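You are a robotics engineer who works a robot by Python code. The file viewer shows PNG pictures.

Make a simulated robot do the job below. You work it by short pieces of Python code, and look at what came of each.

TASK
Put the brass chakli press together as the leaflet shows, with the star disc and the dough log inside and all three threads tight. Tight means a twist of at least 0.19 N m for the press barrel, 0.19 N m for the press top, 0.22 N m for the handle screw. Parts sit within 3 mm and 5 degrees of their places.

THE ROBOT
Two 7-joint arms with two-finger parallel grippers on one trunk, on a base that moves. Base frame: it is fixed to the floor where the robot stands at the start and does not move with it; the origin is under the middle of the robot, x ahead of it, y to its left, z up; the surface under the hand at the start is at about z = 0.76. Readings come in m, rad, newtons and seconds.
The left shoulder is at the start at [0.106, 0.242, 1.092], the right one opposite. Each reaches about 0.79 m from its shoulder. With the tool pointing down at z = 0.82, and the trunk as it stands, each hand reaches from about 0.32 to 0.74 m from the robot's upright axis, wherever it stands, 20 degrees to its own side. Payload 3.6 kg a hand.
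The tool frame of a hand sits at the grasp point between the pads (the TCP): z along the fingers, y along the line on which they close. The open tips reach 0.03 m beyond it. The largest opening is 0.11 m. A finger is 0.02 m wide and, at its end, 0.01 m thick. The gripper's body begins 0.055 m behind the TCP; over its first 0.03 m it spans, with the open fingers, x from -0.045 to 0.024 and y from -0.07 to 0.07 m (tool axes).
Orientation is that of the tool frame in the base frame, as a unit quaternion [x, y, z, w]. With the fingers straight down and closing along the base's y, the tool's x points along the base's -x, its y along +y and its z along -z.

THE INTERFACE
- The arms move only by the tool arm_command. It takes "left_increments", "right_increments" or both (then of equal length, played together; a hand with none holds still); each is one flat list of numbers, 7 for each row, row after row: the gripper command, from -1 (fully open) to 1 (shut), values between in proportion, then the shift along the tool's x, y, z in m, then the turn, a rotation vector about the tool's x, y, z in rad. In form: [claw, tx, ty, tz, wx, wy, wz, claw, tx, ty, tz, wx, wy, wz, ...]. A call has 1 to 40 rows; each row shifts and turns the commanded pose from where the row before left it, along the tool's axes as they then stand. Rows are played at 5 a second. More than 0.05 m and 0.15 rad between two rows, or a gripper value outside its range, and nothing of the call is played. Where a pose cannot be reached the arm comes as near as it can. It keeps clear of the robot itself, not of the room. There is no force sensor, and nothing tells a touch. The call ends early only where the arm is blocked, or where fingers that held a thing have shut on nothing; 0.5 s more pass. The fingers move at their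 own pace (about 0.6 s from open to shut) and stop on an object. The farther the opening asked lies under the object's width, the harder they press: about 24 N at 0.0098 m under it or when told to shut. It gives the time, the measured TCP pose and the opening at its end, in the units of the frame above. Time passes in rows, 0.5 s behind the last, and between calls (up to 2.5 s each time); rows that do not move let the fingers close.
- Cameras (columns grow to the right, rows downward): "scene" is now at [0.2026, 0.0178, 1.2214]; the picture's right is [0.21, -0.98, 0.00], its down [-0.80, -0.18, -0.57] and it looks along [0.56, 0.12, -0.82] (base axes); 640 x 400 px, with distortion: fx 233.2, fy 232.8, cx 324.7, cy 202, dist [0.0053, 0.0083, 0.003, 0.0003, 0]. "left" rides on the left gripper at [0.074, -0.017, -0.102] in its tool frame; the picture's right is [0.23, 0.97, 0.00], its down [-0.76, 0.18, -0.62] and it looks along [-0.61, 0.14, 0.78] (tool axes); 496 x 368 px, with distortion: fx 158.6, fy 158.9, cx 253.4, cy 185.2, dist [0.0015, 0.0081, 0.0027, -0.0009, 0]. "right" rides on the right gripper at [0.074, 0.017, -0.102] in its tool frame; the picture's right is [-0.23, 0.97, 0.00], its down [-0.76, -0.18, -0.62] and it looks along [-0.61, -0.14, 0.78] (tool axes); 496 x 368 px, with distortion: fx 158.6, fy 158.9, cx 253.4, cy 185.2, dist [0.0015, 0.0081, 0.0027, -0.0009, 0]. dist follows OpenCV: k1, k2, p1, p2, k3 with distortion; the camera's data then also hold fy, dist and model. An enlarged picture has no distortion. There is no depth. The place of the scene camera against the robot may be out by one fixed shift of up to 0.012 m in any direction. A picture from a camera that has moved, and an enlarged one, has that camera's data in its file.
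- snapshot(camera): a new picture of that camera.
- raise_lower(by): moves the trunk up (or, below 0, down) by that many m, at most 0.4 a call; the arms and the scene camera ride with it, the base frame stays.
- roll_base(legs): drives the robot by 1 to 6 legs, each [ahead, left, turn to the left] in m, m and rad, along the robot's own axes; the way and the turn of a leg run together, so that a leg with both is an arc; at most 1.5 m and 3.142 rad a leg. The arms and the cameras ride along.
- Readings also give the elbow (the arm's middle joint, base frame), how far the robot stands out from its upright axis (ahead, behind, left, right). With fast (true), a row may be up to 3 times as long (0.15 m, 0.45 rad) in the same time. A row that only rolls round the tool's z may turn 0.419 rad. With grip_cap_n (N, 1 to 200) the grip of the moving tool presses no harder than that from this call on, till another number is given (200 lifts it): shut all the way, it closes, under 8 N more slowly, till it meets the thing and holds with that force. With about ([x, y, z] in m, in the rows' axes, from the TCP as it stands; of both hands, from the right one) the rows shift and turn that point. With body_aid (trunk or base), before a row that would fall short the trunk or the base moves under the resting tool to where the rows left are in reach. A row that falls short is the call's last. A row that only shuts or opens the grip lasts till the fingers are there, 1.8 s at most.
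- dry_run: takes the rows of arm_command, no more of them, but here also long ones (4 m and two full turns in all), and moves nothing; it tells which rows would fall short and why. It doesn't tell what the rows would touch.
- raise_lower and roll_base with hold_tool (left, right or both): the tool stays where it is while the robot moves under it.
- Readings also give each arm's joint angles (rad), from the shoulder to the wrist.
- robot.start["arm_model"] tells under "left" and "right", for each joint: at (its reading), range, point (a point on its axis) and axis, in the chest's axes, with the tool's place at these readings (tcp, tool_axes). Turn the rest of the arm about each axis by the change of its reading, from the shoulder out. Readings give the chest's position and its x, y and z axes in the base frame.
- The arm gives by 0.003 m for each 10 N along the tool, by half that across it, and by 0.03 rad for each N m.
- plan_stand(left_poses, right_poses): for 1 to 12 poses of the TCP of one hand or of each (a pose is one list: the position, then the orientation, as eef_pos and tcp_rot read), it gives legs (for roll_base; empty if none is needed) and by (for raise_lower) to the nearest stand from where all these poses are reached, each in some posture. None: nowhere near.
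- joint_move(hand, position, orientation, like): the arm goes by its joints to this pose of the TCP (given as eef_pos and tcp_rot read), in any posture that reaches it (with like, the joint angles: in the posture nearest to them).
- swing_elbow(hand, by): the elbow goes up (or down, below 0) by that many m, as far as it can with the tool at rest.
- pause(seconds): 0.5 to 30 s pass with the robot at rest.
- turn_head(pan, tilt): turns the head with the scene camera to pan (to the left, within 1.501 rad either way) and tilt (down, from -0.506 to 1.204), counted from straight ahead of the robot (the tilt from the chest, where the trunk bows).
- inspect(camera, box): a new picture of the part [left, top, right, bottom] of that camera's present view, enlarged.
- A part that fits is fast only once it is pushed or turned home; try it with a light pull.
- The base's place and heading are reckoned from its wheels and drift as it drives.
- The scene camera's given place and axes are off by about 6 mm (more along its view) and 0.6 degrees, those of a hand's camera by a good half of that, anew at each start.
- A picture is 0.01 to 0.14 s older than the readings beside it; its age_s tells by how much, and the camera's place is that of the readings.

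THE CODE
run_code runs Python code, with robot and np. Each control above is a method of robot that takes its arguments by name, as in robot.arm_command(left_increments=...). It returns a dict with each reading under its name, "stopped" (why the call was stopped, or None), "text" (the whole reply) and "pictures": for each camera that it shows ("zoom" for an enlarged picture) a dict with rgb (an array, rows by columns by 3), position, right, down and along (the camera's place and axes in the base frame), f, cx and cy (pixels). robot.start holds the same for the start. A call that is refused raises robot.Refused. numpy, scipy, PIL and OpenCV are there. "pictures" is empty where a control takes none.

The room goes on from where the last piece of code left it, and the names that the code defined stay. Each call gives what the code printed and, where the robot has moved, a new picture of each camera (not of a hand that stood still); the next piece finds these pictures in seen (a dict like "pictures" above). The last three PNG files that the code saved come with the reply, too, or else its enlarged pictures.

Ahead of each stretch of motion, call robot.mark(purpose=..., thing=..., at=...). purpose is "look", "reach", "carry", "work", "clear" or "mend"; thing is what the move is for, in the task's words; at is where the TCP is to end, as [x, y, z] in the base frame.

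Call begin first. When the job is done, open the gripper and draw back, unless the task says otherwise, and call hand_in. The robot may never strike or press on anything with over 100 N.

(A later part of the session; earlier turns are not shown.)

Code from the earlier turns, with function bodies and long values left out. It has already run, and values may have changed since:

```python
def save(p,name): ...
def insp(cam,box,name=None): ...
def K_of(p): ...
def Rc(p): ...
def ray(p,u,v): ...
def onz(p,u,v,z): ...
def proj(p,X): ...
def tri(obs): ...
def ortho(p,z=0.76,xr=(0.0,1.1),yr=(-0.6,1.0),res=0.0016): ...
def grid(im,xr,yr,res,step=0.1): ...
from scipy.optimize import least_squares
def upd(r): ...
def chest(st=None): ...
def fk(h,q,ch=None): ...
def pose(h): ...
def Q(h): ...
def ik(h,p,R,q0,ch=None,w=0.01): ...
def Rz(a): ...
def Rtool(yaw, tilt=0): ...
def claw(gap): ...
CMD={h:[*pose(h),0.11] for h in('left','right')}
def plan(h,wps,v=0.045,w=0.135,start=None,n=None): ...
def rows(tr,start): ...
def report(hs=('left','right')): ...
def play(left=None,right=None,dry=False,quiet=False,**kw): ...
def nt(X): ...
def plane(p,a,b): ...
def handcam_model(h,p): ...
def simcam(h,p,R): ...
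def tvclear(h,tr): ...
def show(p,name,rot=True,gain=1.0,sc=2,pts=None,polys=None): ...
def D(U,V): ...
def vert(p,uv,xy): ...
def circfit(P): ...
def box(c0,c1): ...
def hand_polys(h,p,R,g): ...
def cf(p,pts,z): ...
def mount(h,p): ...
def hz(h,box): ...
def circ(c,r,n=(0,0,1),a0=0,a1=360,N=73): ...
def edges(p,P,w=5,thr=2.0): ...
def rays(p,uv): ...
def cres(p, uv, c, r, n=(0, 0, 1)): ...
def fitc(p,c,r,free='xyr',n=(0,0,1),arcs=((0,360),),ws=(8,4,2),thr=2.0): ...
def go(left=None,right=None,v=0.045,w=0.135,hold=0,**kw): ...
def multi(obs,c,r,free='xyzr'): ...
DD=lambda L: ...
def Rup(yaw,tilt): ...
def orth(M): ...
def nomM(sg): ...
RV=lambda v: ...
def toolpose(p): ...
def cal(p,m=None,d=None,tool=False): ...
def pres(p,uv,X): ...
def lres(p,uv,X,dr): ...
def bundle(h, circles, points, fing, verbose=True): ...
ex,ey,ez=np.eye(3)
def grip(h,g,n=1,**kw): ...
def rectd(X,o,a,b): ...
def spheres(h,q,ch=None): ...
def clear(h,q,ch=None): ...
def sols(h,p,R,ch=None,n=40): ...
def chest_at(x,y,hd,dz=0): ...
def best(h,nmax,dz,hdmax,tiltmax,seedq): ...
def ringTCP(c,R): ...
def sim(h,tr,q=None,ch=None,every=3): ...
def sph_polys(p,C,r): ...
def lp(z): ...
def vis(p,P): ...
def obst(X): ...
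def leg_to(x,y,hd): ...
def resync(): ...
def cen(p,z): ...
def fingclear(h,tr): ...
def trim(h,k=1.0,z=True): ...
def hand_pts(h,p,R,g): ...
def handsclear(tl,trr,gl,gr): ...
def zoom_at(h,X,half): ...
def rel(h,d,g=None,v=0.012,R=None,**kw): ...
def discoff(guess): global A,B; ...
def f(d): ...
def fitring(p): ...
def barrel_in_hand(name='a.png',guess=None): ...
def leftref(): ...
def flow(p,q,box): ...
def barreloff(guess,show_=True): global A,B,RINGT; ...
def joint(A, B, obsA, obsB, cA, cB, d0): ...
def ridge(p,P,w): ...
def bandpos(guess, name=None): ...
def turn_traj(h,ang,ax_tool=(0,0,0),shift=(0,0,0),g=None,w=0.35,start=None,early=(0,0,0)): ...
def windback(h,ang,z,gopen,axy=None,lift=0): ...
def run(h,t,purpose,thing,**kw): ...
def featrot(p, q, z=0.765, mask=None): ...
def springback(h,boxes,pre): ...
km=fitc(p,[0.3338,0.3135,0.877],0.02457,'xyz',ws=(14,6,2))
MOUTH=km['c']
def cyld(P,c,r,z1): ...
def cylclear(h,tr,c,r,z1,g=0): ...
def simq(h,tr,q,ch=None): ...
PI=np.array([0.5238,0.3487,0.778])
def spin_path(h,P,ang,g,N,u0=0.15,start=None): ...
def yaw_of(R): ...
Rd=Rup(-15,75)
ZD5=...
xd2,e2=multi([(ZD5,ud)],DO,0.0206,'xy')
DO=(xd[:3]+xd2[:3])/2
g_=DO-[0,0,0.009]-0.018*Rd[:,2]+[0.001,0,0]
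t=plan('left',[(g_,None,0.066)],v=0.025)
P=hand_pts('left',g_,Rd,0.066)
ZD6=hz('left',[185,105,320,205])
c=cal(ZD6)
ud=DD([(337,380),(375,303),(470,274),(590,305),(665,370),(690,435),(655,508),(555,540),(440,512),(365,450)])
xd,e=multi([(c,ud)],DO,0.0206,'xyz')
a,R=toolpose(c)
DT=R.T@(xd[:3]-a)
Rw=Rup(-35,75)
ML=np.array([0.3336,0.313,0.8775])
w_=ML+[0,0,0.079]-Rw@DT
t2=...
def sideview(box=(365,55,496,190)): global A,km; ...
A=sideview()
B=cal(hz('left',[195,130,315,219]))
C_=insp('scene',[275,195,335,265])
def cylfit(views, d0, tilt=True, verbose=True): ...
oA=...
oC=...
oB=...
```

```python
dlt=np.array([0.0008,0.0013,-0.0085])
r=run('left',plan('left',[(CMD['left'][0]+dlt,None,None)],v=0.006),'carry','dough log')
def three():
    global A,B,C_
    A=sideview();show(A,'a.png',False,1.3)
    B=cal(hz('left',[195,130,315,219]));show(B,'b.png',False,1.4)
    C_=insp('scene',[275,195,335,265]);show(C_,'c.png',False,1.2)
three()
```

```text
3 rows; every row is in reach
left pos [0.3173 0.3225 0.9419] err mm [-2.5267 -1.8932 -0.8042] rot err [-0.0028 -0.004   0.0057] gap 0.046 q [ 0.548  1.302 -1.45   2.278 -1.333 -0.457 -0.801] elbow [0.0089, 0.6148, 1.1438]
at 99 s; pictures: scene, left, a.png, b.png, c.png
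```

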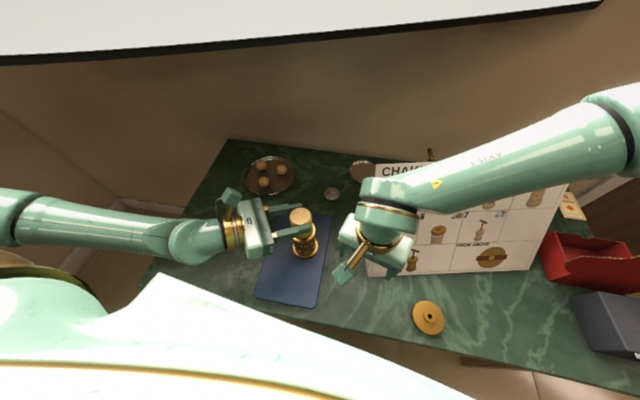

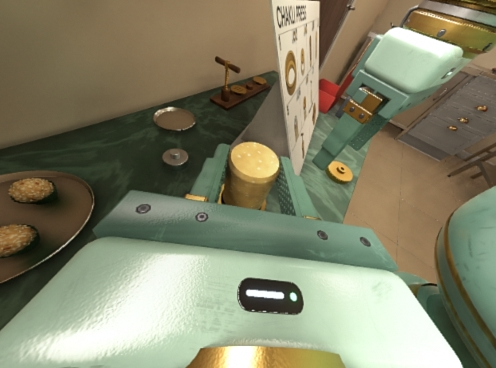

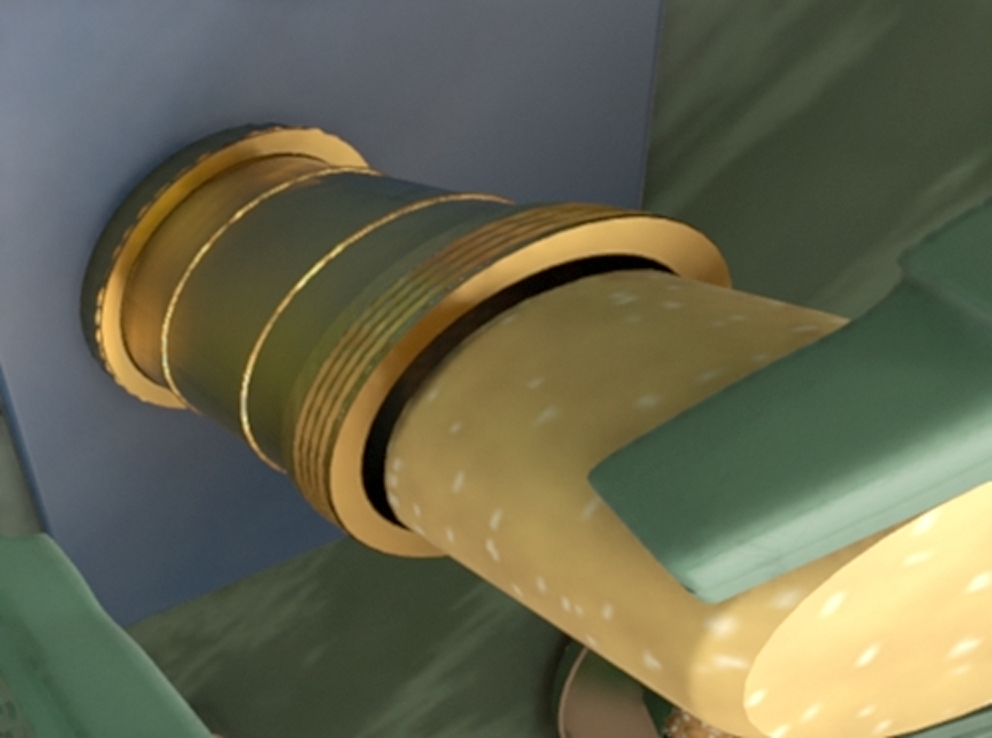

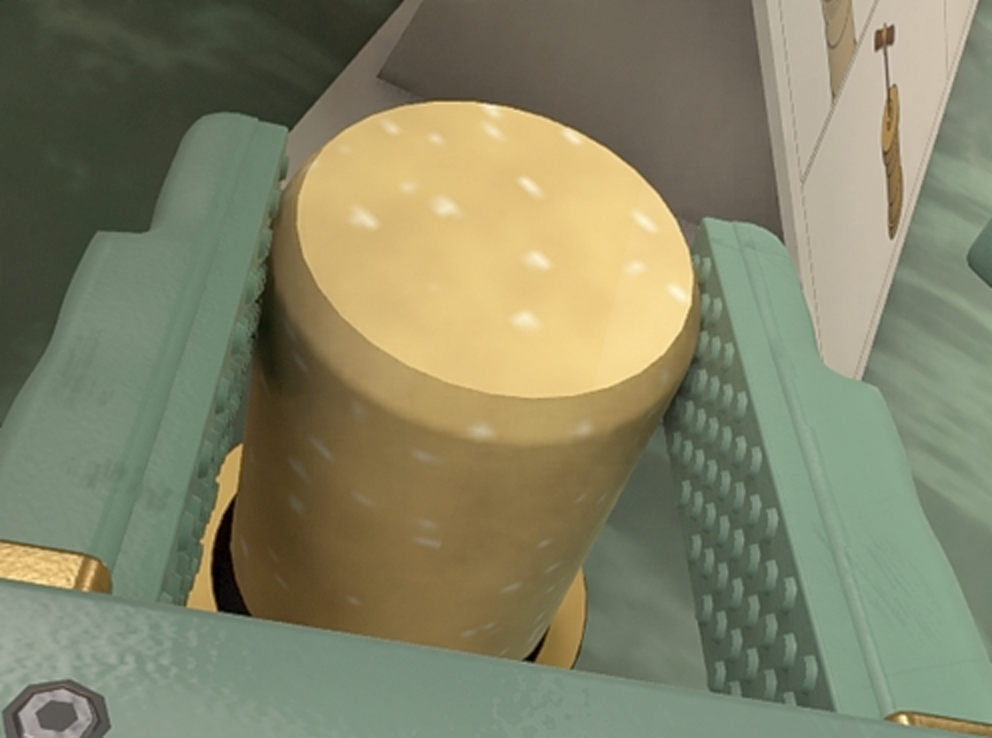

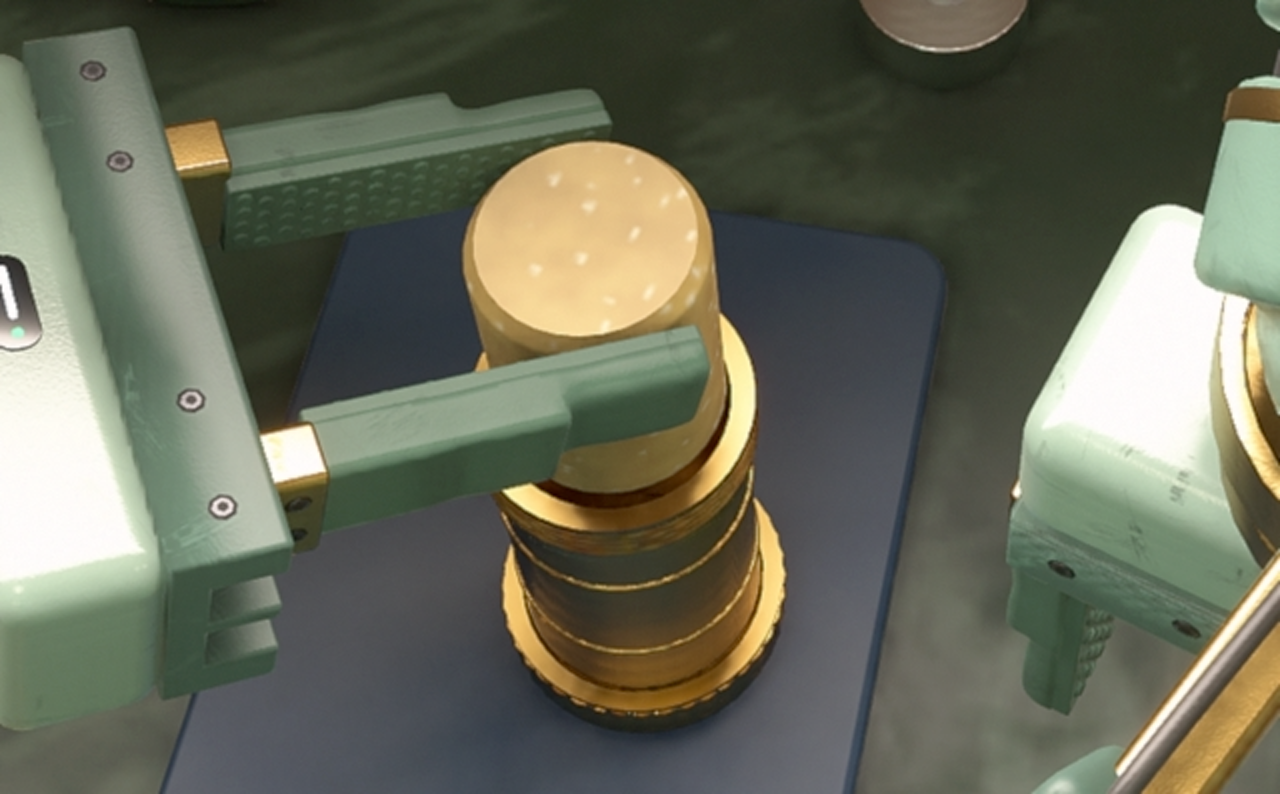

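```python
oA=[(oA[0][0][:7],0,0,0.02457),(DD([(385,475),(405,408),(460,345),(530,297),(600,272),(645,269),(397,517)]),1,0.003,0.023),(DD([(700,281),(840,318),(450,557),(720,725)]),2,0,0.023),(DD([(745,700),(790,622),(890,533),(985,484)]),1,0.067,0.0206)]
oC=[oC[0],(DD([(555,482),(615,493),(675,473),(715,425)]),1,0.003,0.023),(DD([(473,242),(505,172),(592,141),(667,171),(698,235),(662,308),(580,336),(505,308)]),1,0.067,0.0206),(DD([(718,290),(723,355),(468,300),(482,355)]),2,0,0.023)]
oB=[oB[0],oB[1],(DD([(234,496),(216,535),(211,575),(217,607),(544,635),(536,657)]),0,0,0.02457),(DD([(240,445),(584,575),(587,620),(576,662)]),0,0,0.0296)]
x=cylfit([(A,MOUTH,oA),(C_,MOUTH+[0,0,0.006],oC),(B,ML+[0,0,0.002],oB)],[0,0,0.0])
P=hand_pts('left',*pose('left'),0.046);near=np.linalg.norm(P[:,:2]-ML[:2],axis=1)<0.031;a,R=pose('left');room=P[near,2].min()-((a+R@DT)[2]-0.067)+x[2];print('room',room)
assert np.hypot(x[0],x[1])<0.002
dlt=np.array([-x[0],-x[1],-(room-0.004)])
r=run('left',plan('left',[(CMD['left'][0]+dlt*[1,1,0.1],None,None),(CMD['left'][0]+dlt,None,None)],v=0.009),'carry','dough log')
three()
```

```text
offset mm [-0.1221 -0.0799  0.7147] sd [0.12 0.14 0.16] lean deg [-0.3961 -0.4882] rms 0.309 centres [0.3346 0.3113 0.8768 0.335  0.3132 0.8837 0.3326 0.3126 0.8806]
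room 0.045036872047049196
6 rows; every row is in reach
left pos [0.319  0.3226 0.9013] err mm [-0.9488 -1.873  -0.3673] rot err [-0.0028 -0.004   0.0057] gap 0.046 q [ 0.506  1.215 -1.473  2.136 -1.506 -0.497 -0.653] elbow [0.0209, 0.61, 1.1184]
at 101 s; pictures: scene, left, a.png, b.png, c.png
```

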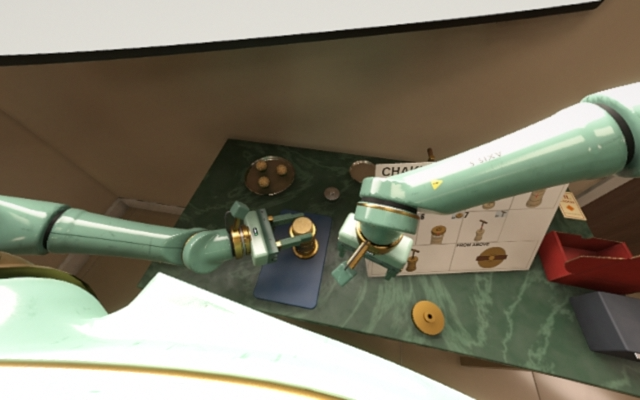

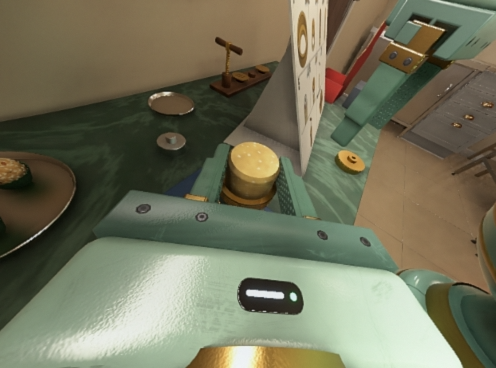

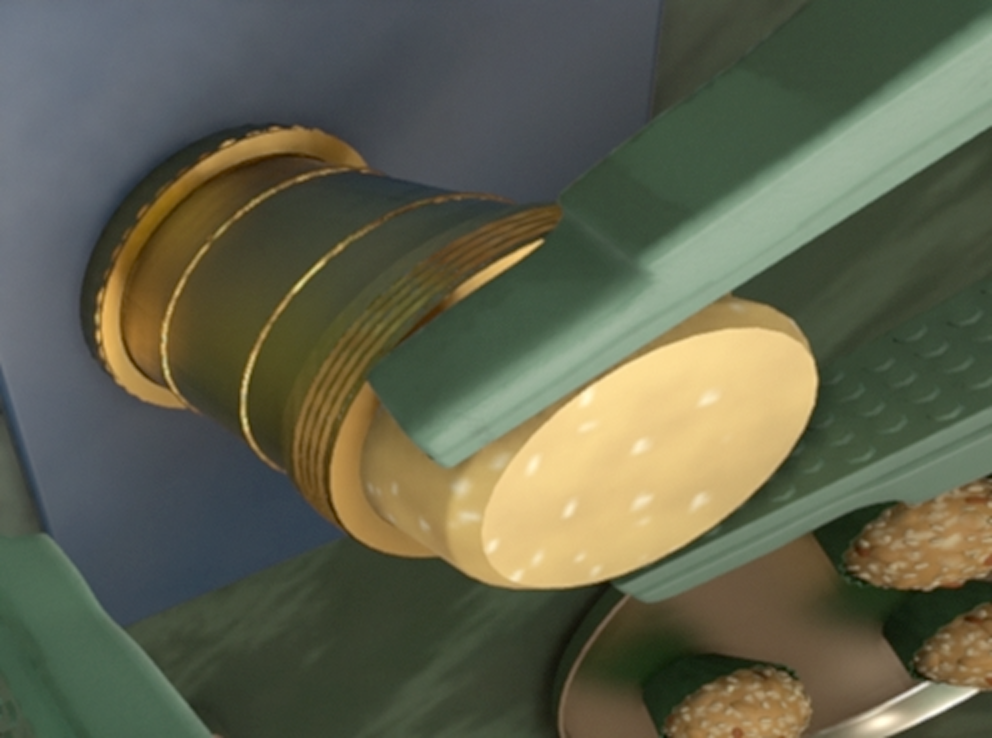

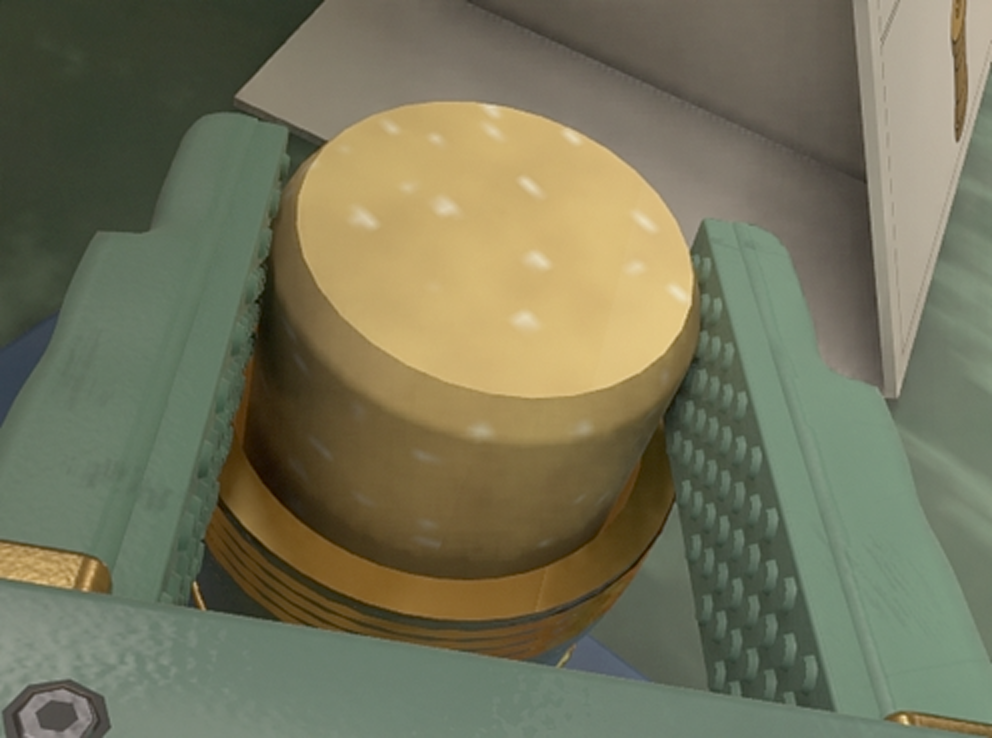

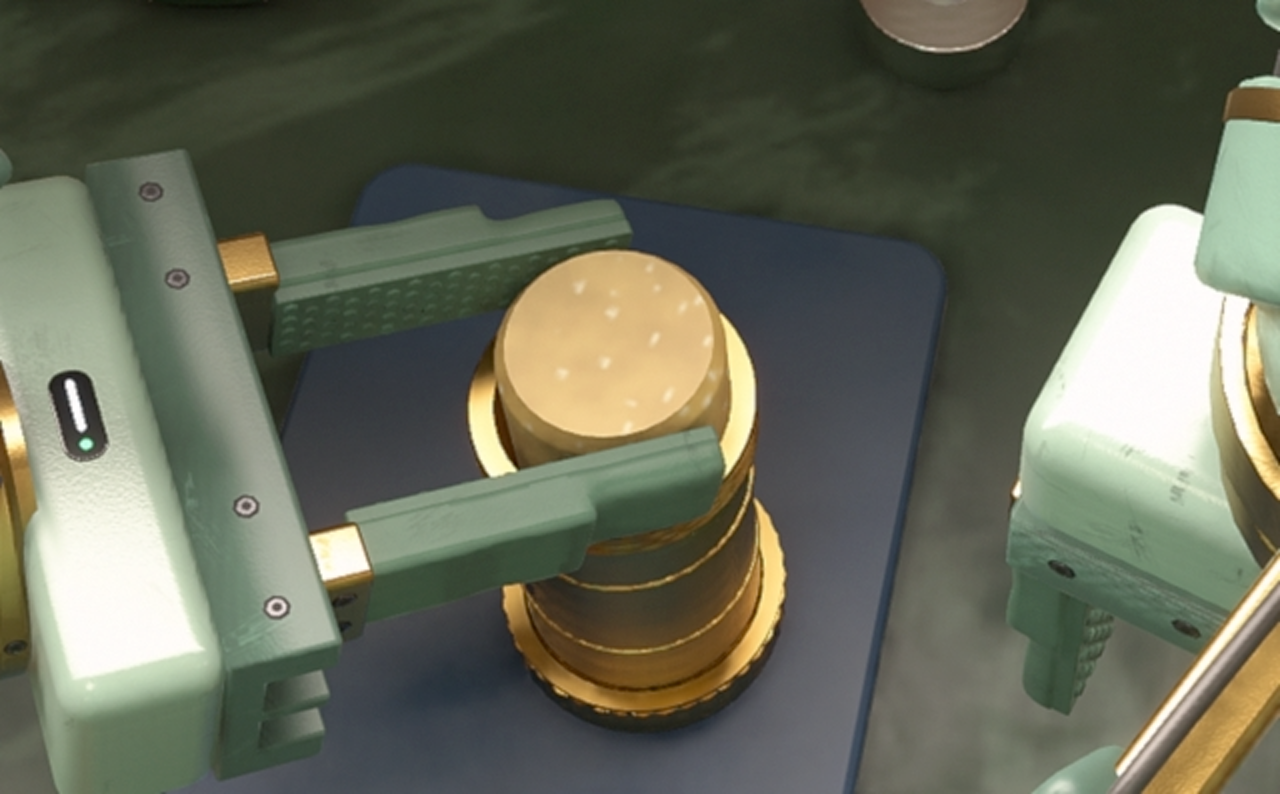

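```python
robot.mark(purpose="clear",thing="dough log",at=list(CMD['left'][0]))
r=grip('left',0.056)
three()
km=fitc(B,ML,0.02457,'xyz',ws=(12,5,2));print(km['txt']);ML=km['c']
for yaw,tilt in[(-25,70),(-30,72),(-20,62)]:
    Rp=Rup(yaw,tilt);k_=PI+[0,0,0.0145]-0.02*Rp[:,2];p0=CMD['left'][0]
    t3=plan('left',[(p0+[0.004,0.004,0.016],None,None),((0.375,0.375,0.925),Rup(-30,74),0.045),((0.47,0.385,0.90),Rp,0.04),(k_+[0,0,0.035],None,None),(k_,None,None)],v=0.04)
    q=Q('left');m=[]
    for p,R,g in t3:
        q,e=ik('left',p,R,q);C,rr=spheres('left',q);m.append(round(float(min(cyld(c[None],MOUTH,0.03,0.878)-r_ for c,r_ in zip(C,rr))),3))
    simq('left',t3,Q('left'));print(m,cylclear('left',t3,MOUTH,0.03,0.878),sep='\n');P=hand_pts('left',k_,Rp,0.02);print('lowest',P[P[:,2].argmin()],nt(P[P[:,2].argmin()]),'piston',cyld(P,PI,0.024,0.778))
```

```text
left pos [0.3194 0.3227 0.9009] err mm [-0.5488 -1.773  -0.7673] rot err [-0.0028 -0.004   0.0057] gap 0.056 q [ 0.506  1.213 -1.471  2.135 -1.506 -0.497 -0.651] elbow [0.0209, 0.61, 1.1184]
c [0.3336 0.3133 0.8808] r 0.02457 inl 120/120 rms 0.027
   left [0.507 0.357 0.799] [ 0.81  0.72 -1.56  1.36 -1.57 -0.38 -0.34] e0.000 j6min 0.27 margin [1.69 1.12 1.01 0.33 1.3  2.41 2.1 ] {'leaf': 0.133, 'tv': 0.11, 'wall': 0.194} [0.15 0.54 1.05]
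[0.055, 0.054, 0.047, 0.038, 0.035, 0.029, 0.027, 0.028, 0.028]
[0.023, 0.028, 0.037, 0.037, 0.039, 0.034, 0.028, 0.028, 0.028]
lowest [0.4506 0.4104 0.7783] [0.5776 0.1947 0.7783] piston 0.001682872358884091
   left [0.507 0.358 0.799] [ 0.88  0.71 -1.66  1.28 -1.87 -0.47  0.04] e0.000 j6min 0.22 margin [1.69 1.11 0.9  0.33 0.99 2.39 2.34] {'leaf': 0.143, 'tv': 0.115, 'wall': 0.186} [0.16 0.54 1.06]
[0.055, 0.054, 0.047, 0.039, 0.037, 0.032, 0.03, 0.031, 0.031]
[0.023, 0.028, 0.037, 0.037, 0.041, 0.04, 0.035, 0.035, 0.035]
lowest [0.4567 0.4163 0.775 ] [0.5855 0.1976 0.775 ] piston 0.0018992648932989464
   left [0.507 0.355 0.802] [ 0.9   0.73 -1.64  1.48 -0.73 -0.38 -1.06] e0.000 j6min 0.35 margin [1.69 1.14 0.77 0.33 1.39 2.4  1.77] {'leaf': 0.119, 'tv': 0.076, 'wall': 0.199} [0.16 0.55 1.07]
[0.055, 0.054, 0.047, 0.041, 0.04, 0.035, 0.029, 0.025, 0.02]
[0.023, 0.028, 0.037, 0.04, 0.044, 0.039, 0.026, 0.025, 0.02]
lowest [0.5243 0.3379 0.779 ] [0.6159 0.0987 0.779 ] piston 0.0009758084435517178
at 101 s; pictures: scene, left, a.png, b.png, c.png
```

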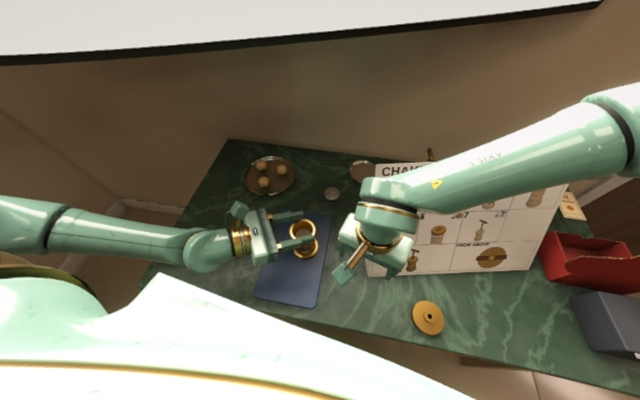

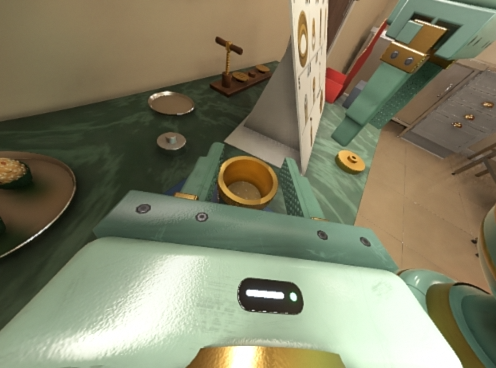

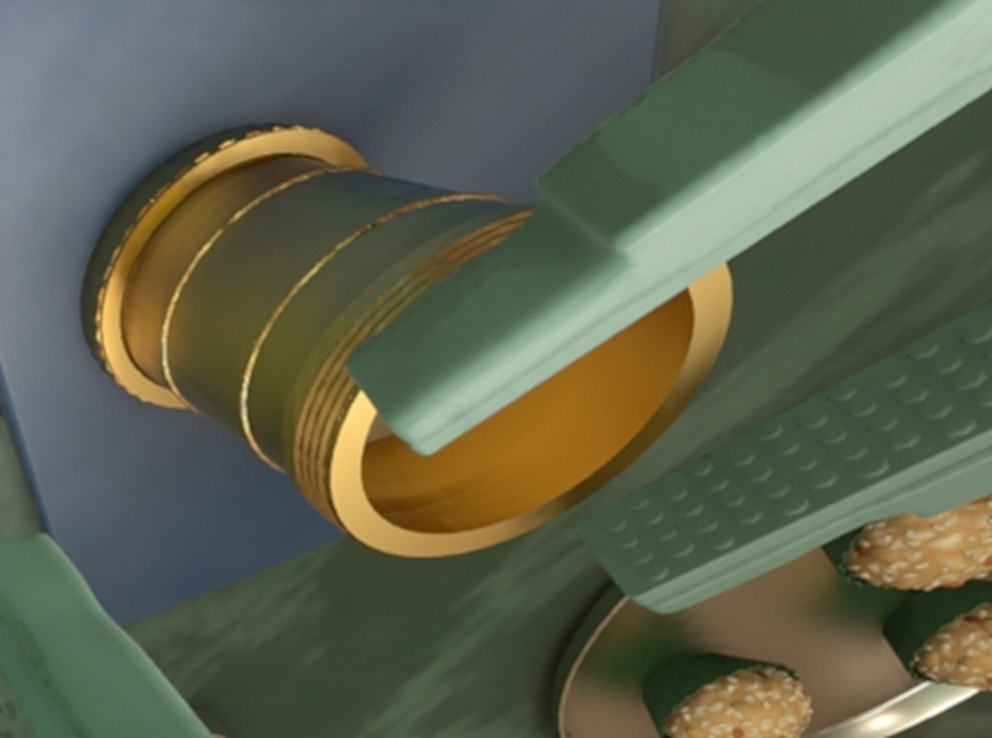

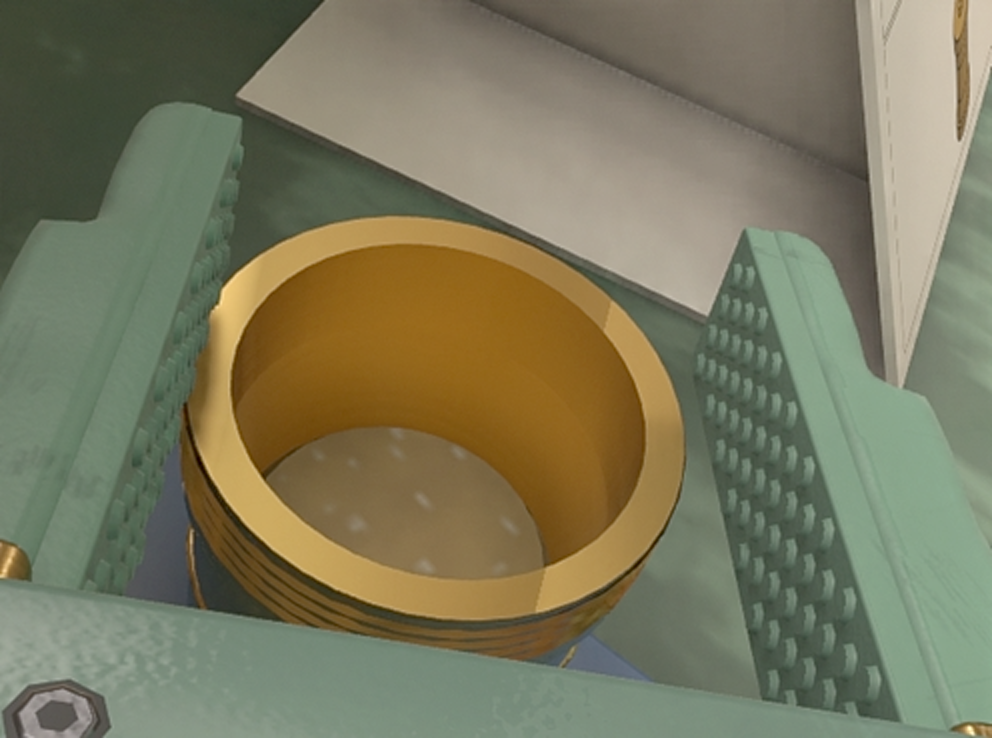

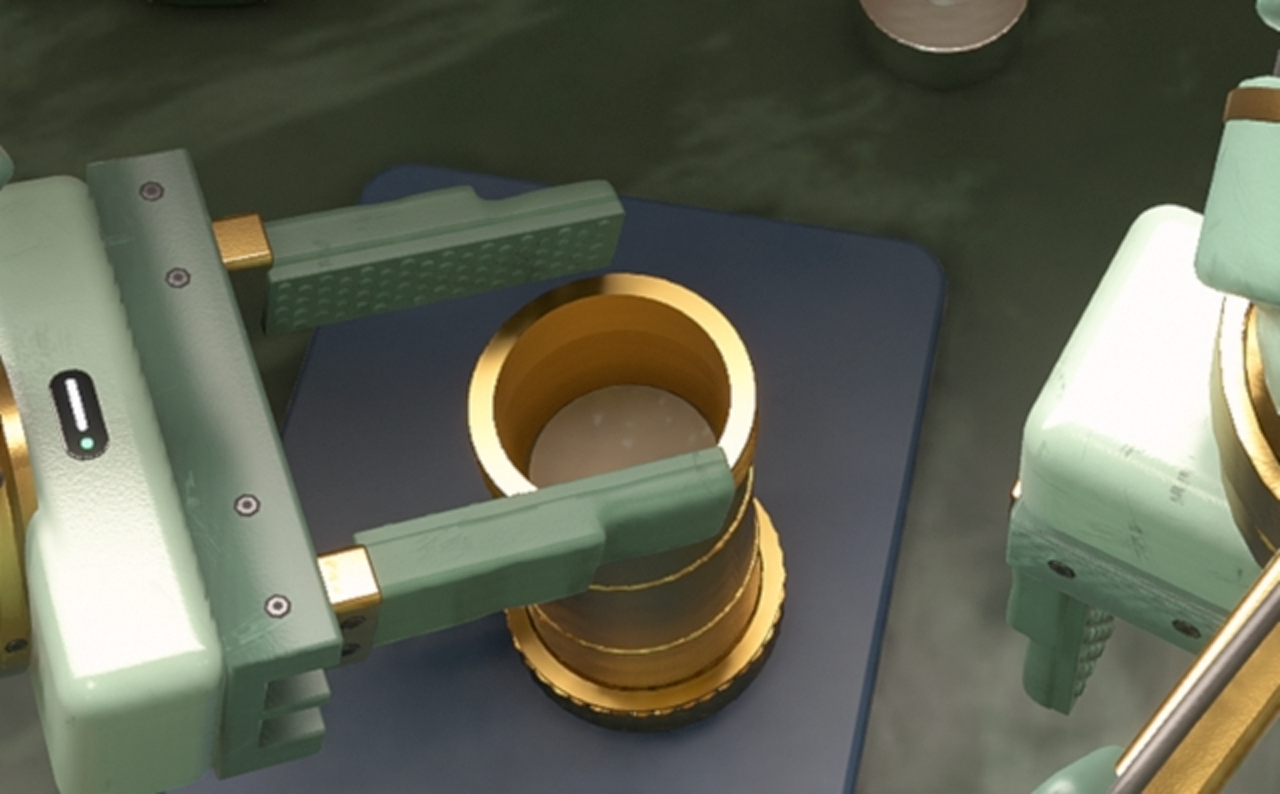

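```python
print('dough top depth',multi([(B,DD([(270,470),(320,437),(390,426),(470,447),(525,495),(543,550)]))],[*ML[:2],0.85],0.0206,'xyz'))
Rp=Rup(-25,68);k_=PI+[0,0,0.0148]-0.02*Rp[:,2];p0=CMD['left'][0]
t3=plan('left',[(p0+[0.004,0.004,0.016],None,None),((0.375,0.375,0.925),Rup(-30,74),0.045),((0.47,0.385,0.895),Rp,0.04),(k_+[0,0,0.025],None,None)],v=0.04)
r=run('left',t3,'reach','piston');print(clear('left',Q('left')))
ZP7=cal(zoom_at('left',PI+[0,0,0.003],0.045));show(ZP7,'a.png',False,1.5,polys=[circ(PI,0.024),circ(PI+[0,0,0.012],0.009)])
```

```text
dough top depth (array([0.3323, 0.314 , 0.8496, 0.0206]), np.float64(0.22950260664329436))
8 rows; every row is in reach
left pos [0.5077 0.3546 0.8237] err mm [ 0.7063 -1.9369 -1.5921] rot err [-0.0042 -0.0042  0.0013] gap 0.0399 q [ 0.679  0.75  -1.29   1.48  -1.309 -0.162 -0.827] elbow [0.1236, 0.5415, 1.0396]
{'leaf': 0.135, 'tv': 0.172, 'wall': 0.193}
at 103 s; pictures: scene, left, a.png
```

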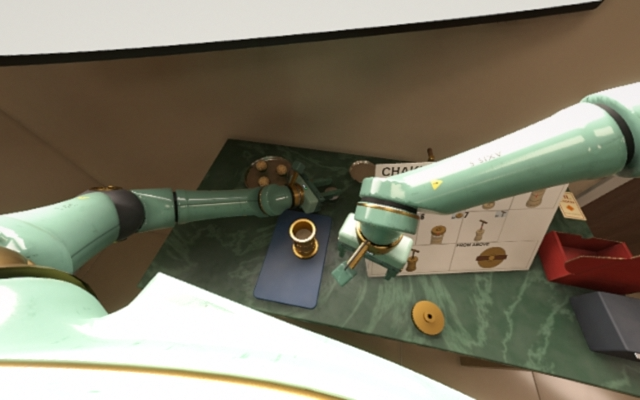

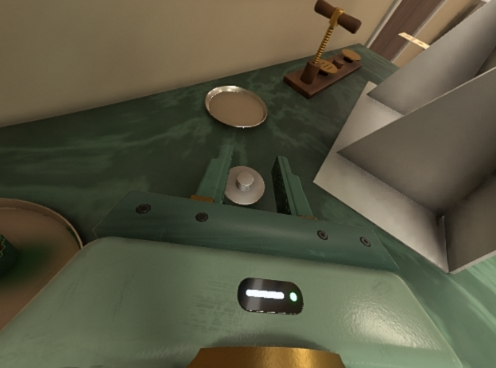

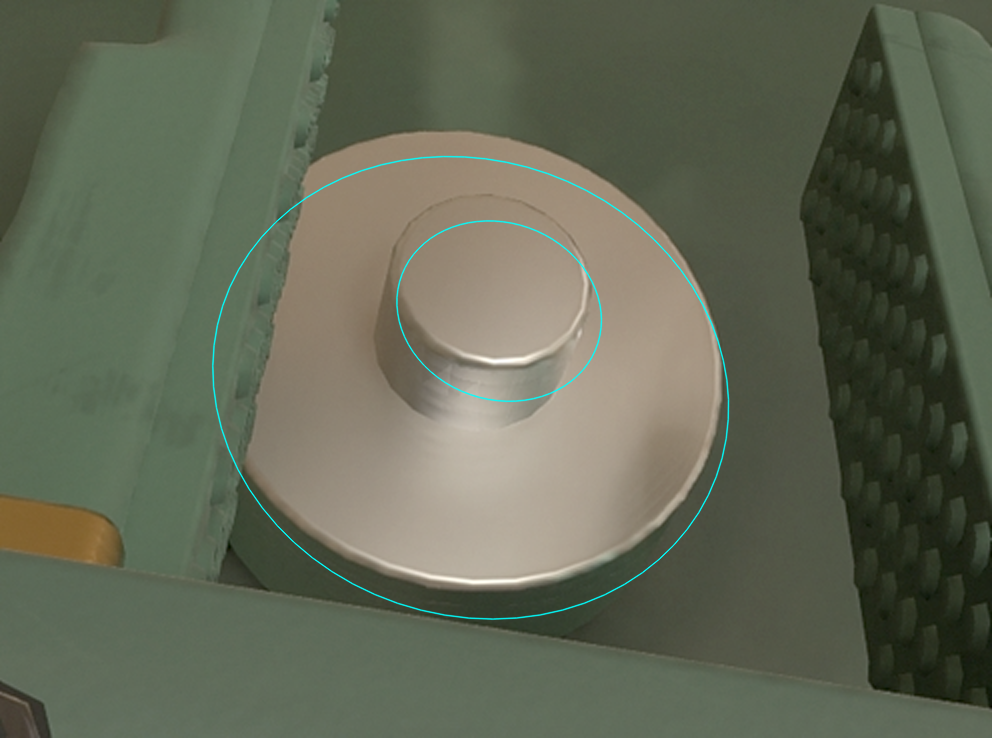

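```python
up=DD([(320,160),(435,131),(560,158),(670,245),(722,385),(685,500),(600,567),(490,589),(350,555),(255,478)])
xa,e=multi([(ZP7,up)],PI,0.024,'xyz');xb,e2=multi([(ZP7,up)],PI,0.024,'xyr');print(xa,e,xb,e2)
PI=(xa[:3]+xb[:3])/2
k_=PI+[0,0,0.0152]-0.019*Rp[:,2]+[-0.0004,0.0014,0.0008]
t=plan('left',[(k_,None,0.034)],v=0.014);simq('left',t,Q('left'))
r=run('left',t+[t[-1],(k_,Rp,0.0)],'reach','piston',grip_cap_n=200)
ZP8=hz('left',[200,130,300,205]);c=cal(ZP8);show(c,'a.png',False,1.5,polys=[circ(PI,0.024),circ(PI+[0,0,0.012],0.009)])
show(insp('scene',[290,160,360,215]),'b.png',False,1.5)
```

```text
[0.5262 0.3486 0.7786 0.024 ] 0.1539211147182637 [0.5265 0.3484 0.778  0.0241] 0.15450596473352426
   left [0.51  0.357 0.801] [ 0.72  0.72 -1.39  1.38 -1.62 -0.23 -0.45] e0.000 j6min 0.15 margin [1.82 1.12 1.18 1.05 1.24 2.63 2.26] {'leaf': 0.138, 'tv': 0.169, 'wall': 0.191} [0.14 0.53 1.04]
5 rows; every row is in reach
left pos [0.5086 0.3578 0.801 ] err mm [-1.3897  0.4668 -0.4283] rot err [-0.0037 -0.0043  0.004 ] gap 0.0164 q [ 0.675  0.702 -1.314  1.365 -1.77  -0.197 -0.354] elbow [0.1306, 0.5296, 1.0335]
at 106 s; pictures: scene, left, a.png, b.png
```

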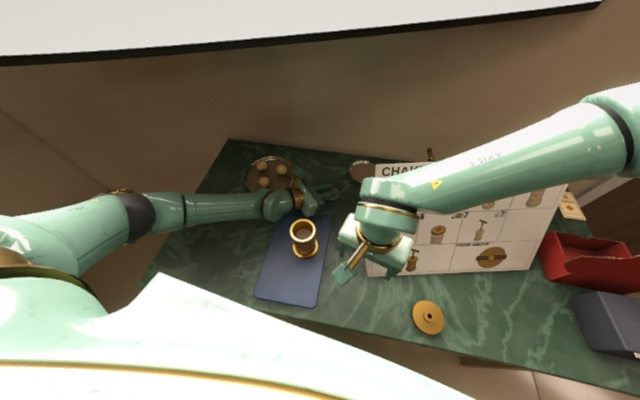

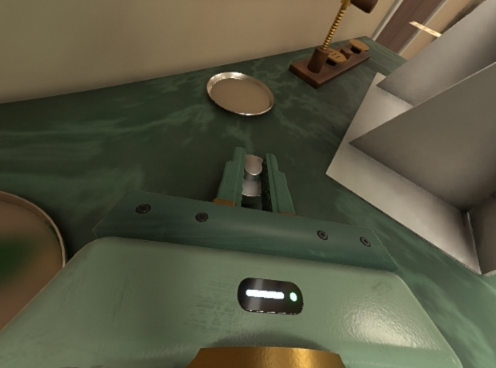

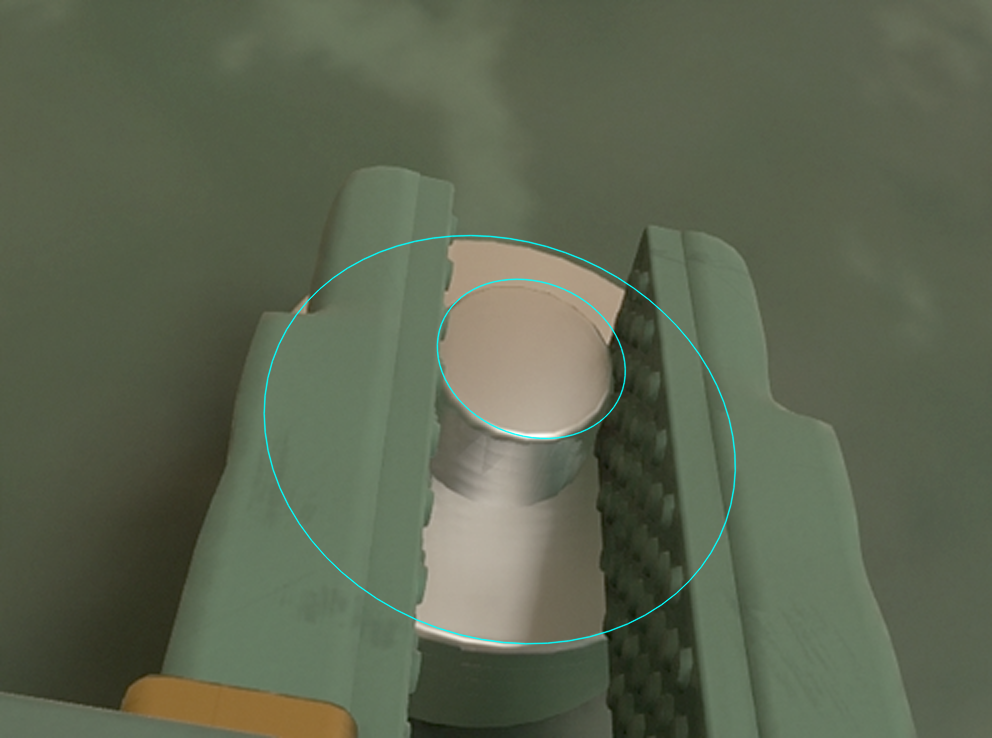

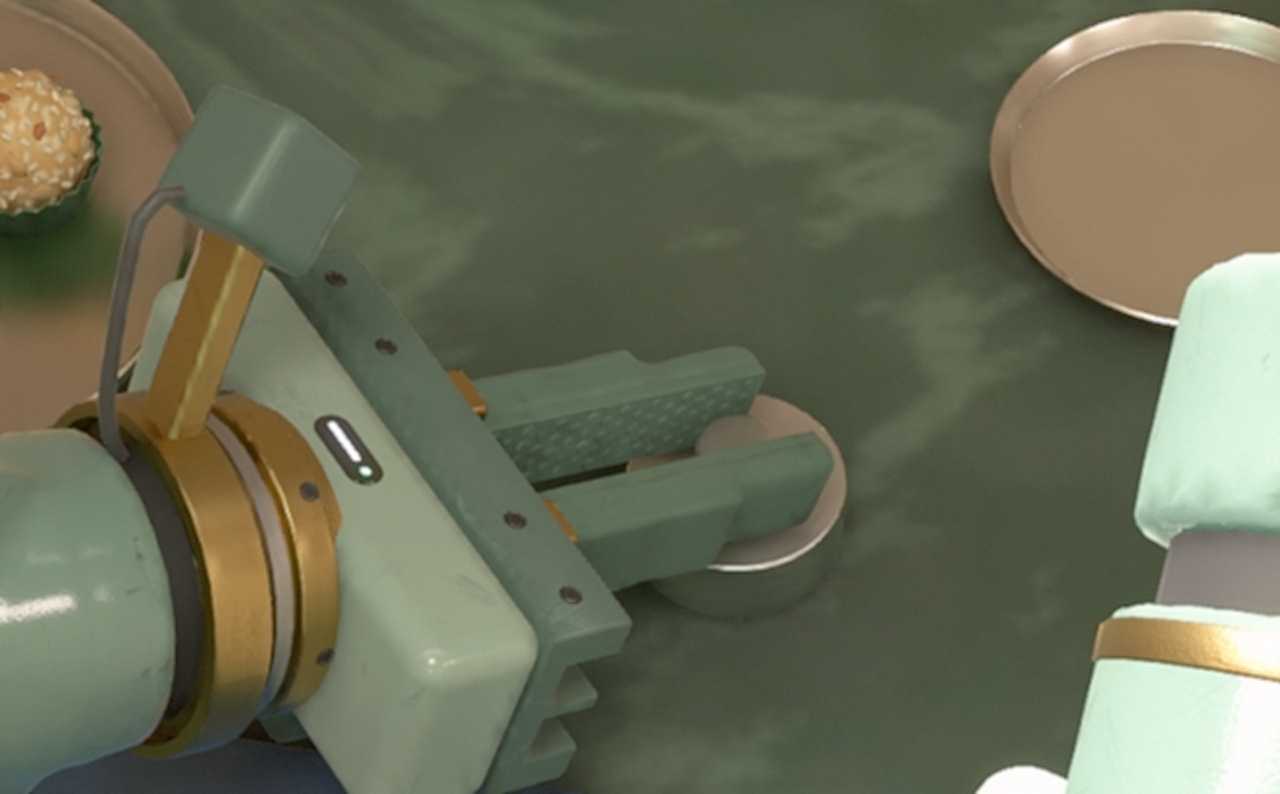

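```python
xa,e=multi([(c,DD([(300,303),(460,239),(540,254),(620,288),(420,631),(510,652),(600,645)]))],PI,0.024,'xy');a,R=toolpose(c);PT=R.T@(xa[:3]-a);print(xa,e,PT)
cands=[]
for yw in(-15,-22,-30):
    Rw=Rup(yw,68);w_=ML+[0.0012,0.0012,0.026]-Rw@PT
    t=plan('left',[(k_+[0,0,0.03],Rup(-23,68),None),((0.475,0.365,0.90),Rup(-15,68),None),((0.39,0.345,0.94),Rup(min(yw+5,-15),68),None),(w_+[0.012,0.003,0.008],Rw,None),(w_,None,None)],v=0.036)
    simq('left',t,Q('left'));print(cylclear('left',t,MOUTH,0.03,0.88,0.018),[round(float(cyld((p+R@PT-[0,0,0.018])[None],ML,0.054,0.8808)),3) for p,R,g in t]);cands.append(t)
r=run('left',cands[1],'carry','piston');print(clear('left',Q('left')));three()
```

```text
[0.5257 0.3495 0.7783 0.024 ] 0.24277194460703036 [-0.0136  0.0004  0.0261]
   left [0.316 0.32  0.929] [ 0.75  1.17 -1.78  2.39 -0.57 -1.06 -1.13] e0.001 j6min 0.24 margin [1.9  1.15 0.78 0.12 1.56 1.8  1.8 ] {'leaf': 0.118, 'tv': 0.095, 'wall': 0.192} [0.05 0.61 1.12]
[0.03, 0.024, 0.028, 0.034, 0.034, 0.042, 0.04, 0.037, 0.029] [0.143, 0.139, 0.121, 0.097, 0.064, 0.032, 0.018, 0.016, 0.008]
   left [0.317 0.322 0.929] [ 0.81  1.23 -1.8   2.36 -0.69 -0.84 -1.14] e0.001 j6min 0.24 margin [1.9  1.15 0.77 0.15 1.56 2.02 1.8 ] {'leaf': 0.118, 'tv': 0.094, 'wall': 0.192} [0.04 0.62 1.14]
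[0.03, 0.024, 0.028, 0.035, 0.034, 0.042, 0.04, 0.037, 0.029] [0.143, 0.139, 0.121, 0.098, 0.064, 0.033, 0.018, 0.016, 0.008]
   left [0.318 0.324 0.929] [ 0.84  1.28 -1.78  2.32 -0.86 -0.59 -1.12] e0.001 j6min 0.24 margin [1.9  1.15 0.79 0.2  1.56 2.23 1.79] {'leaf': 0.118, 'tv': 0.092, 'wall': 0.192} [0.04 0.62 1.15]
[0.03, 0.024, 0.028, 0.037, 0.036, 0.044, 0.039, 0.037, 0.029] [0.143, 0.139, 0.122, 0.098, 0.065, 0.032, 0.018, 0.016, 0.008]
9 rows; every row is in reach
left pos [0.3182 0.3217 0.9292] err mm [ 0.9718 -0.273  -0.0015] rot err [-0.0016 -0.0041  0.0072] gap 0.0164 q [-0.503  0.524 -0.133  2.372 -2.623  0.567 -0.492] elbow [-0.1302, 0.4369, 1.0019]
{'leaf': 0.201, 'tv': 0.23, 'wall': 0.387}
at 108 s; pictures: scene, left, a.png, b.png, c.png
```

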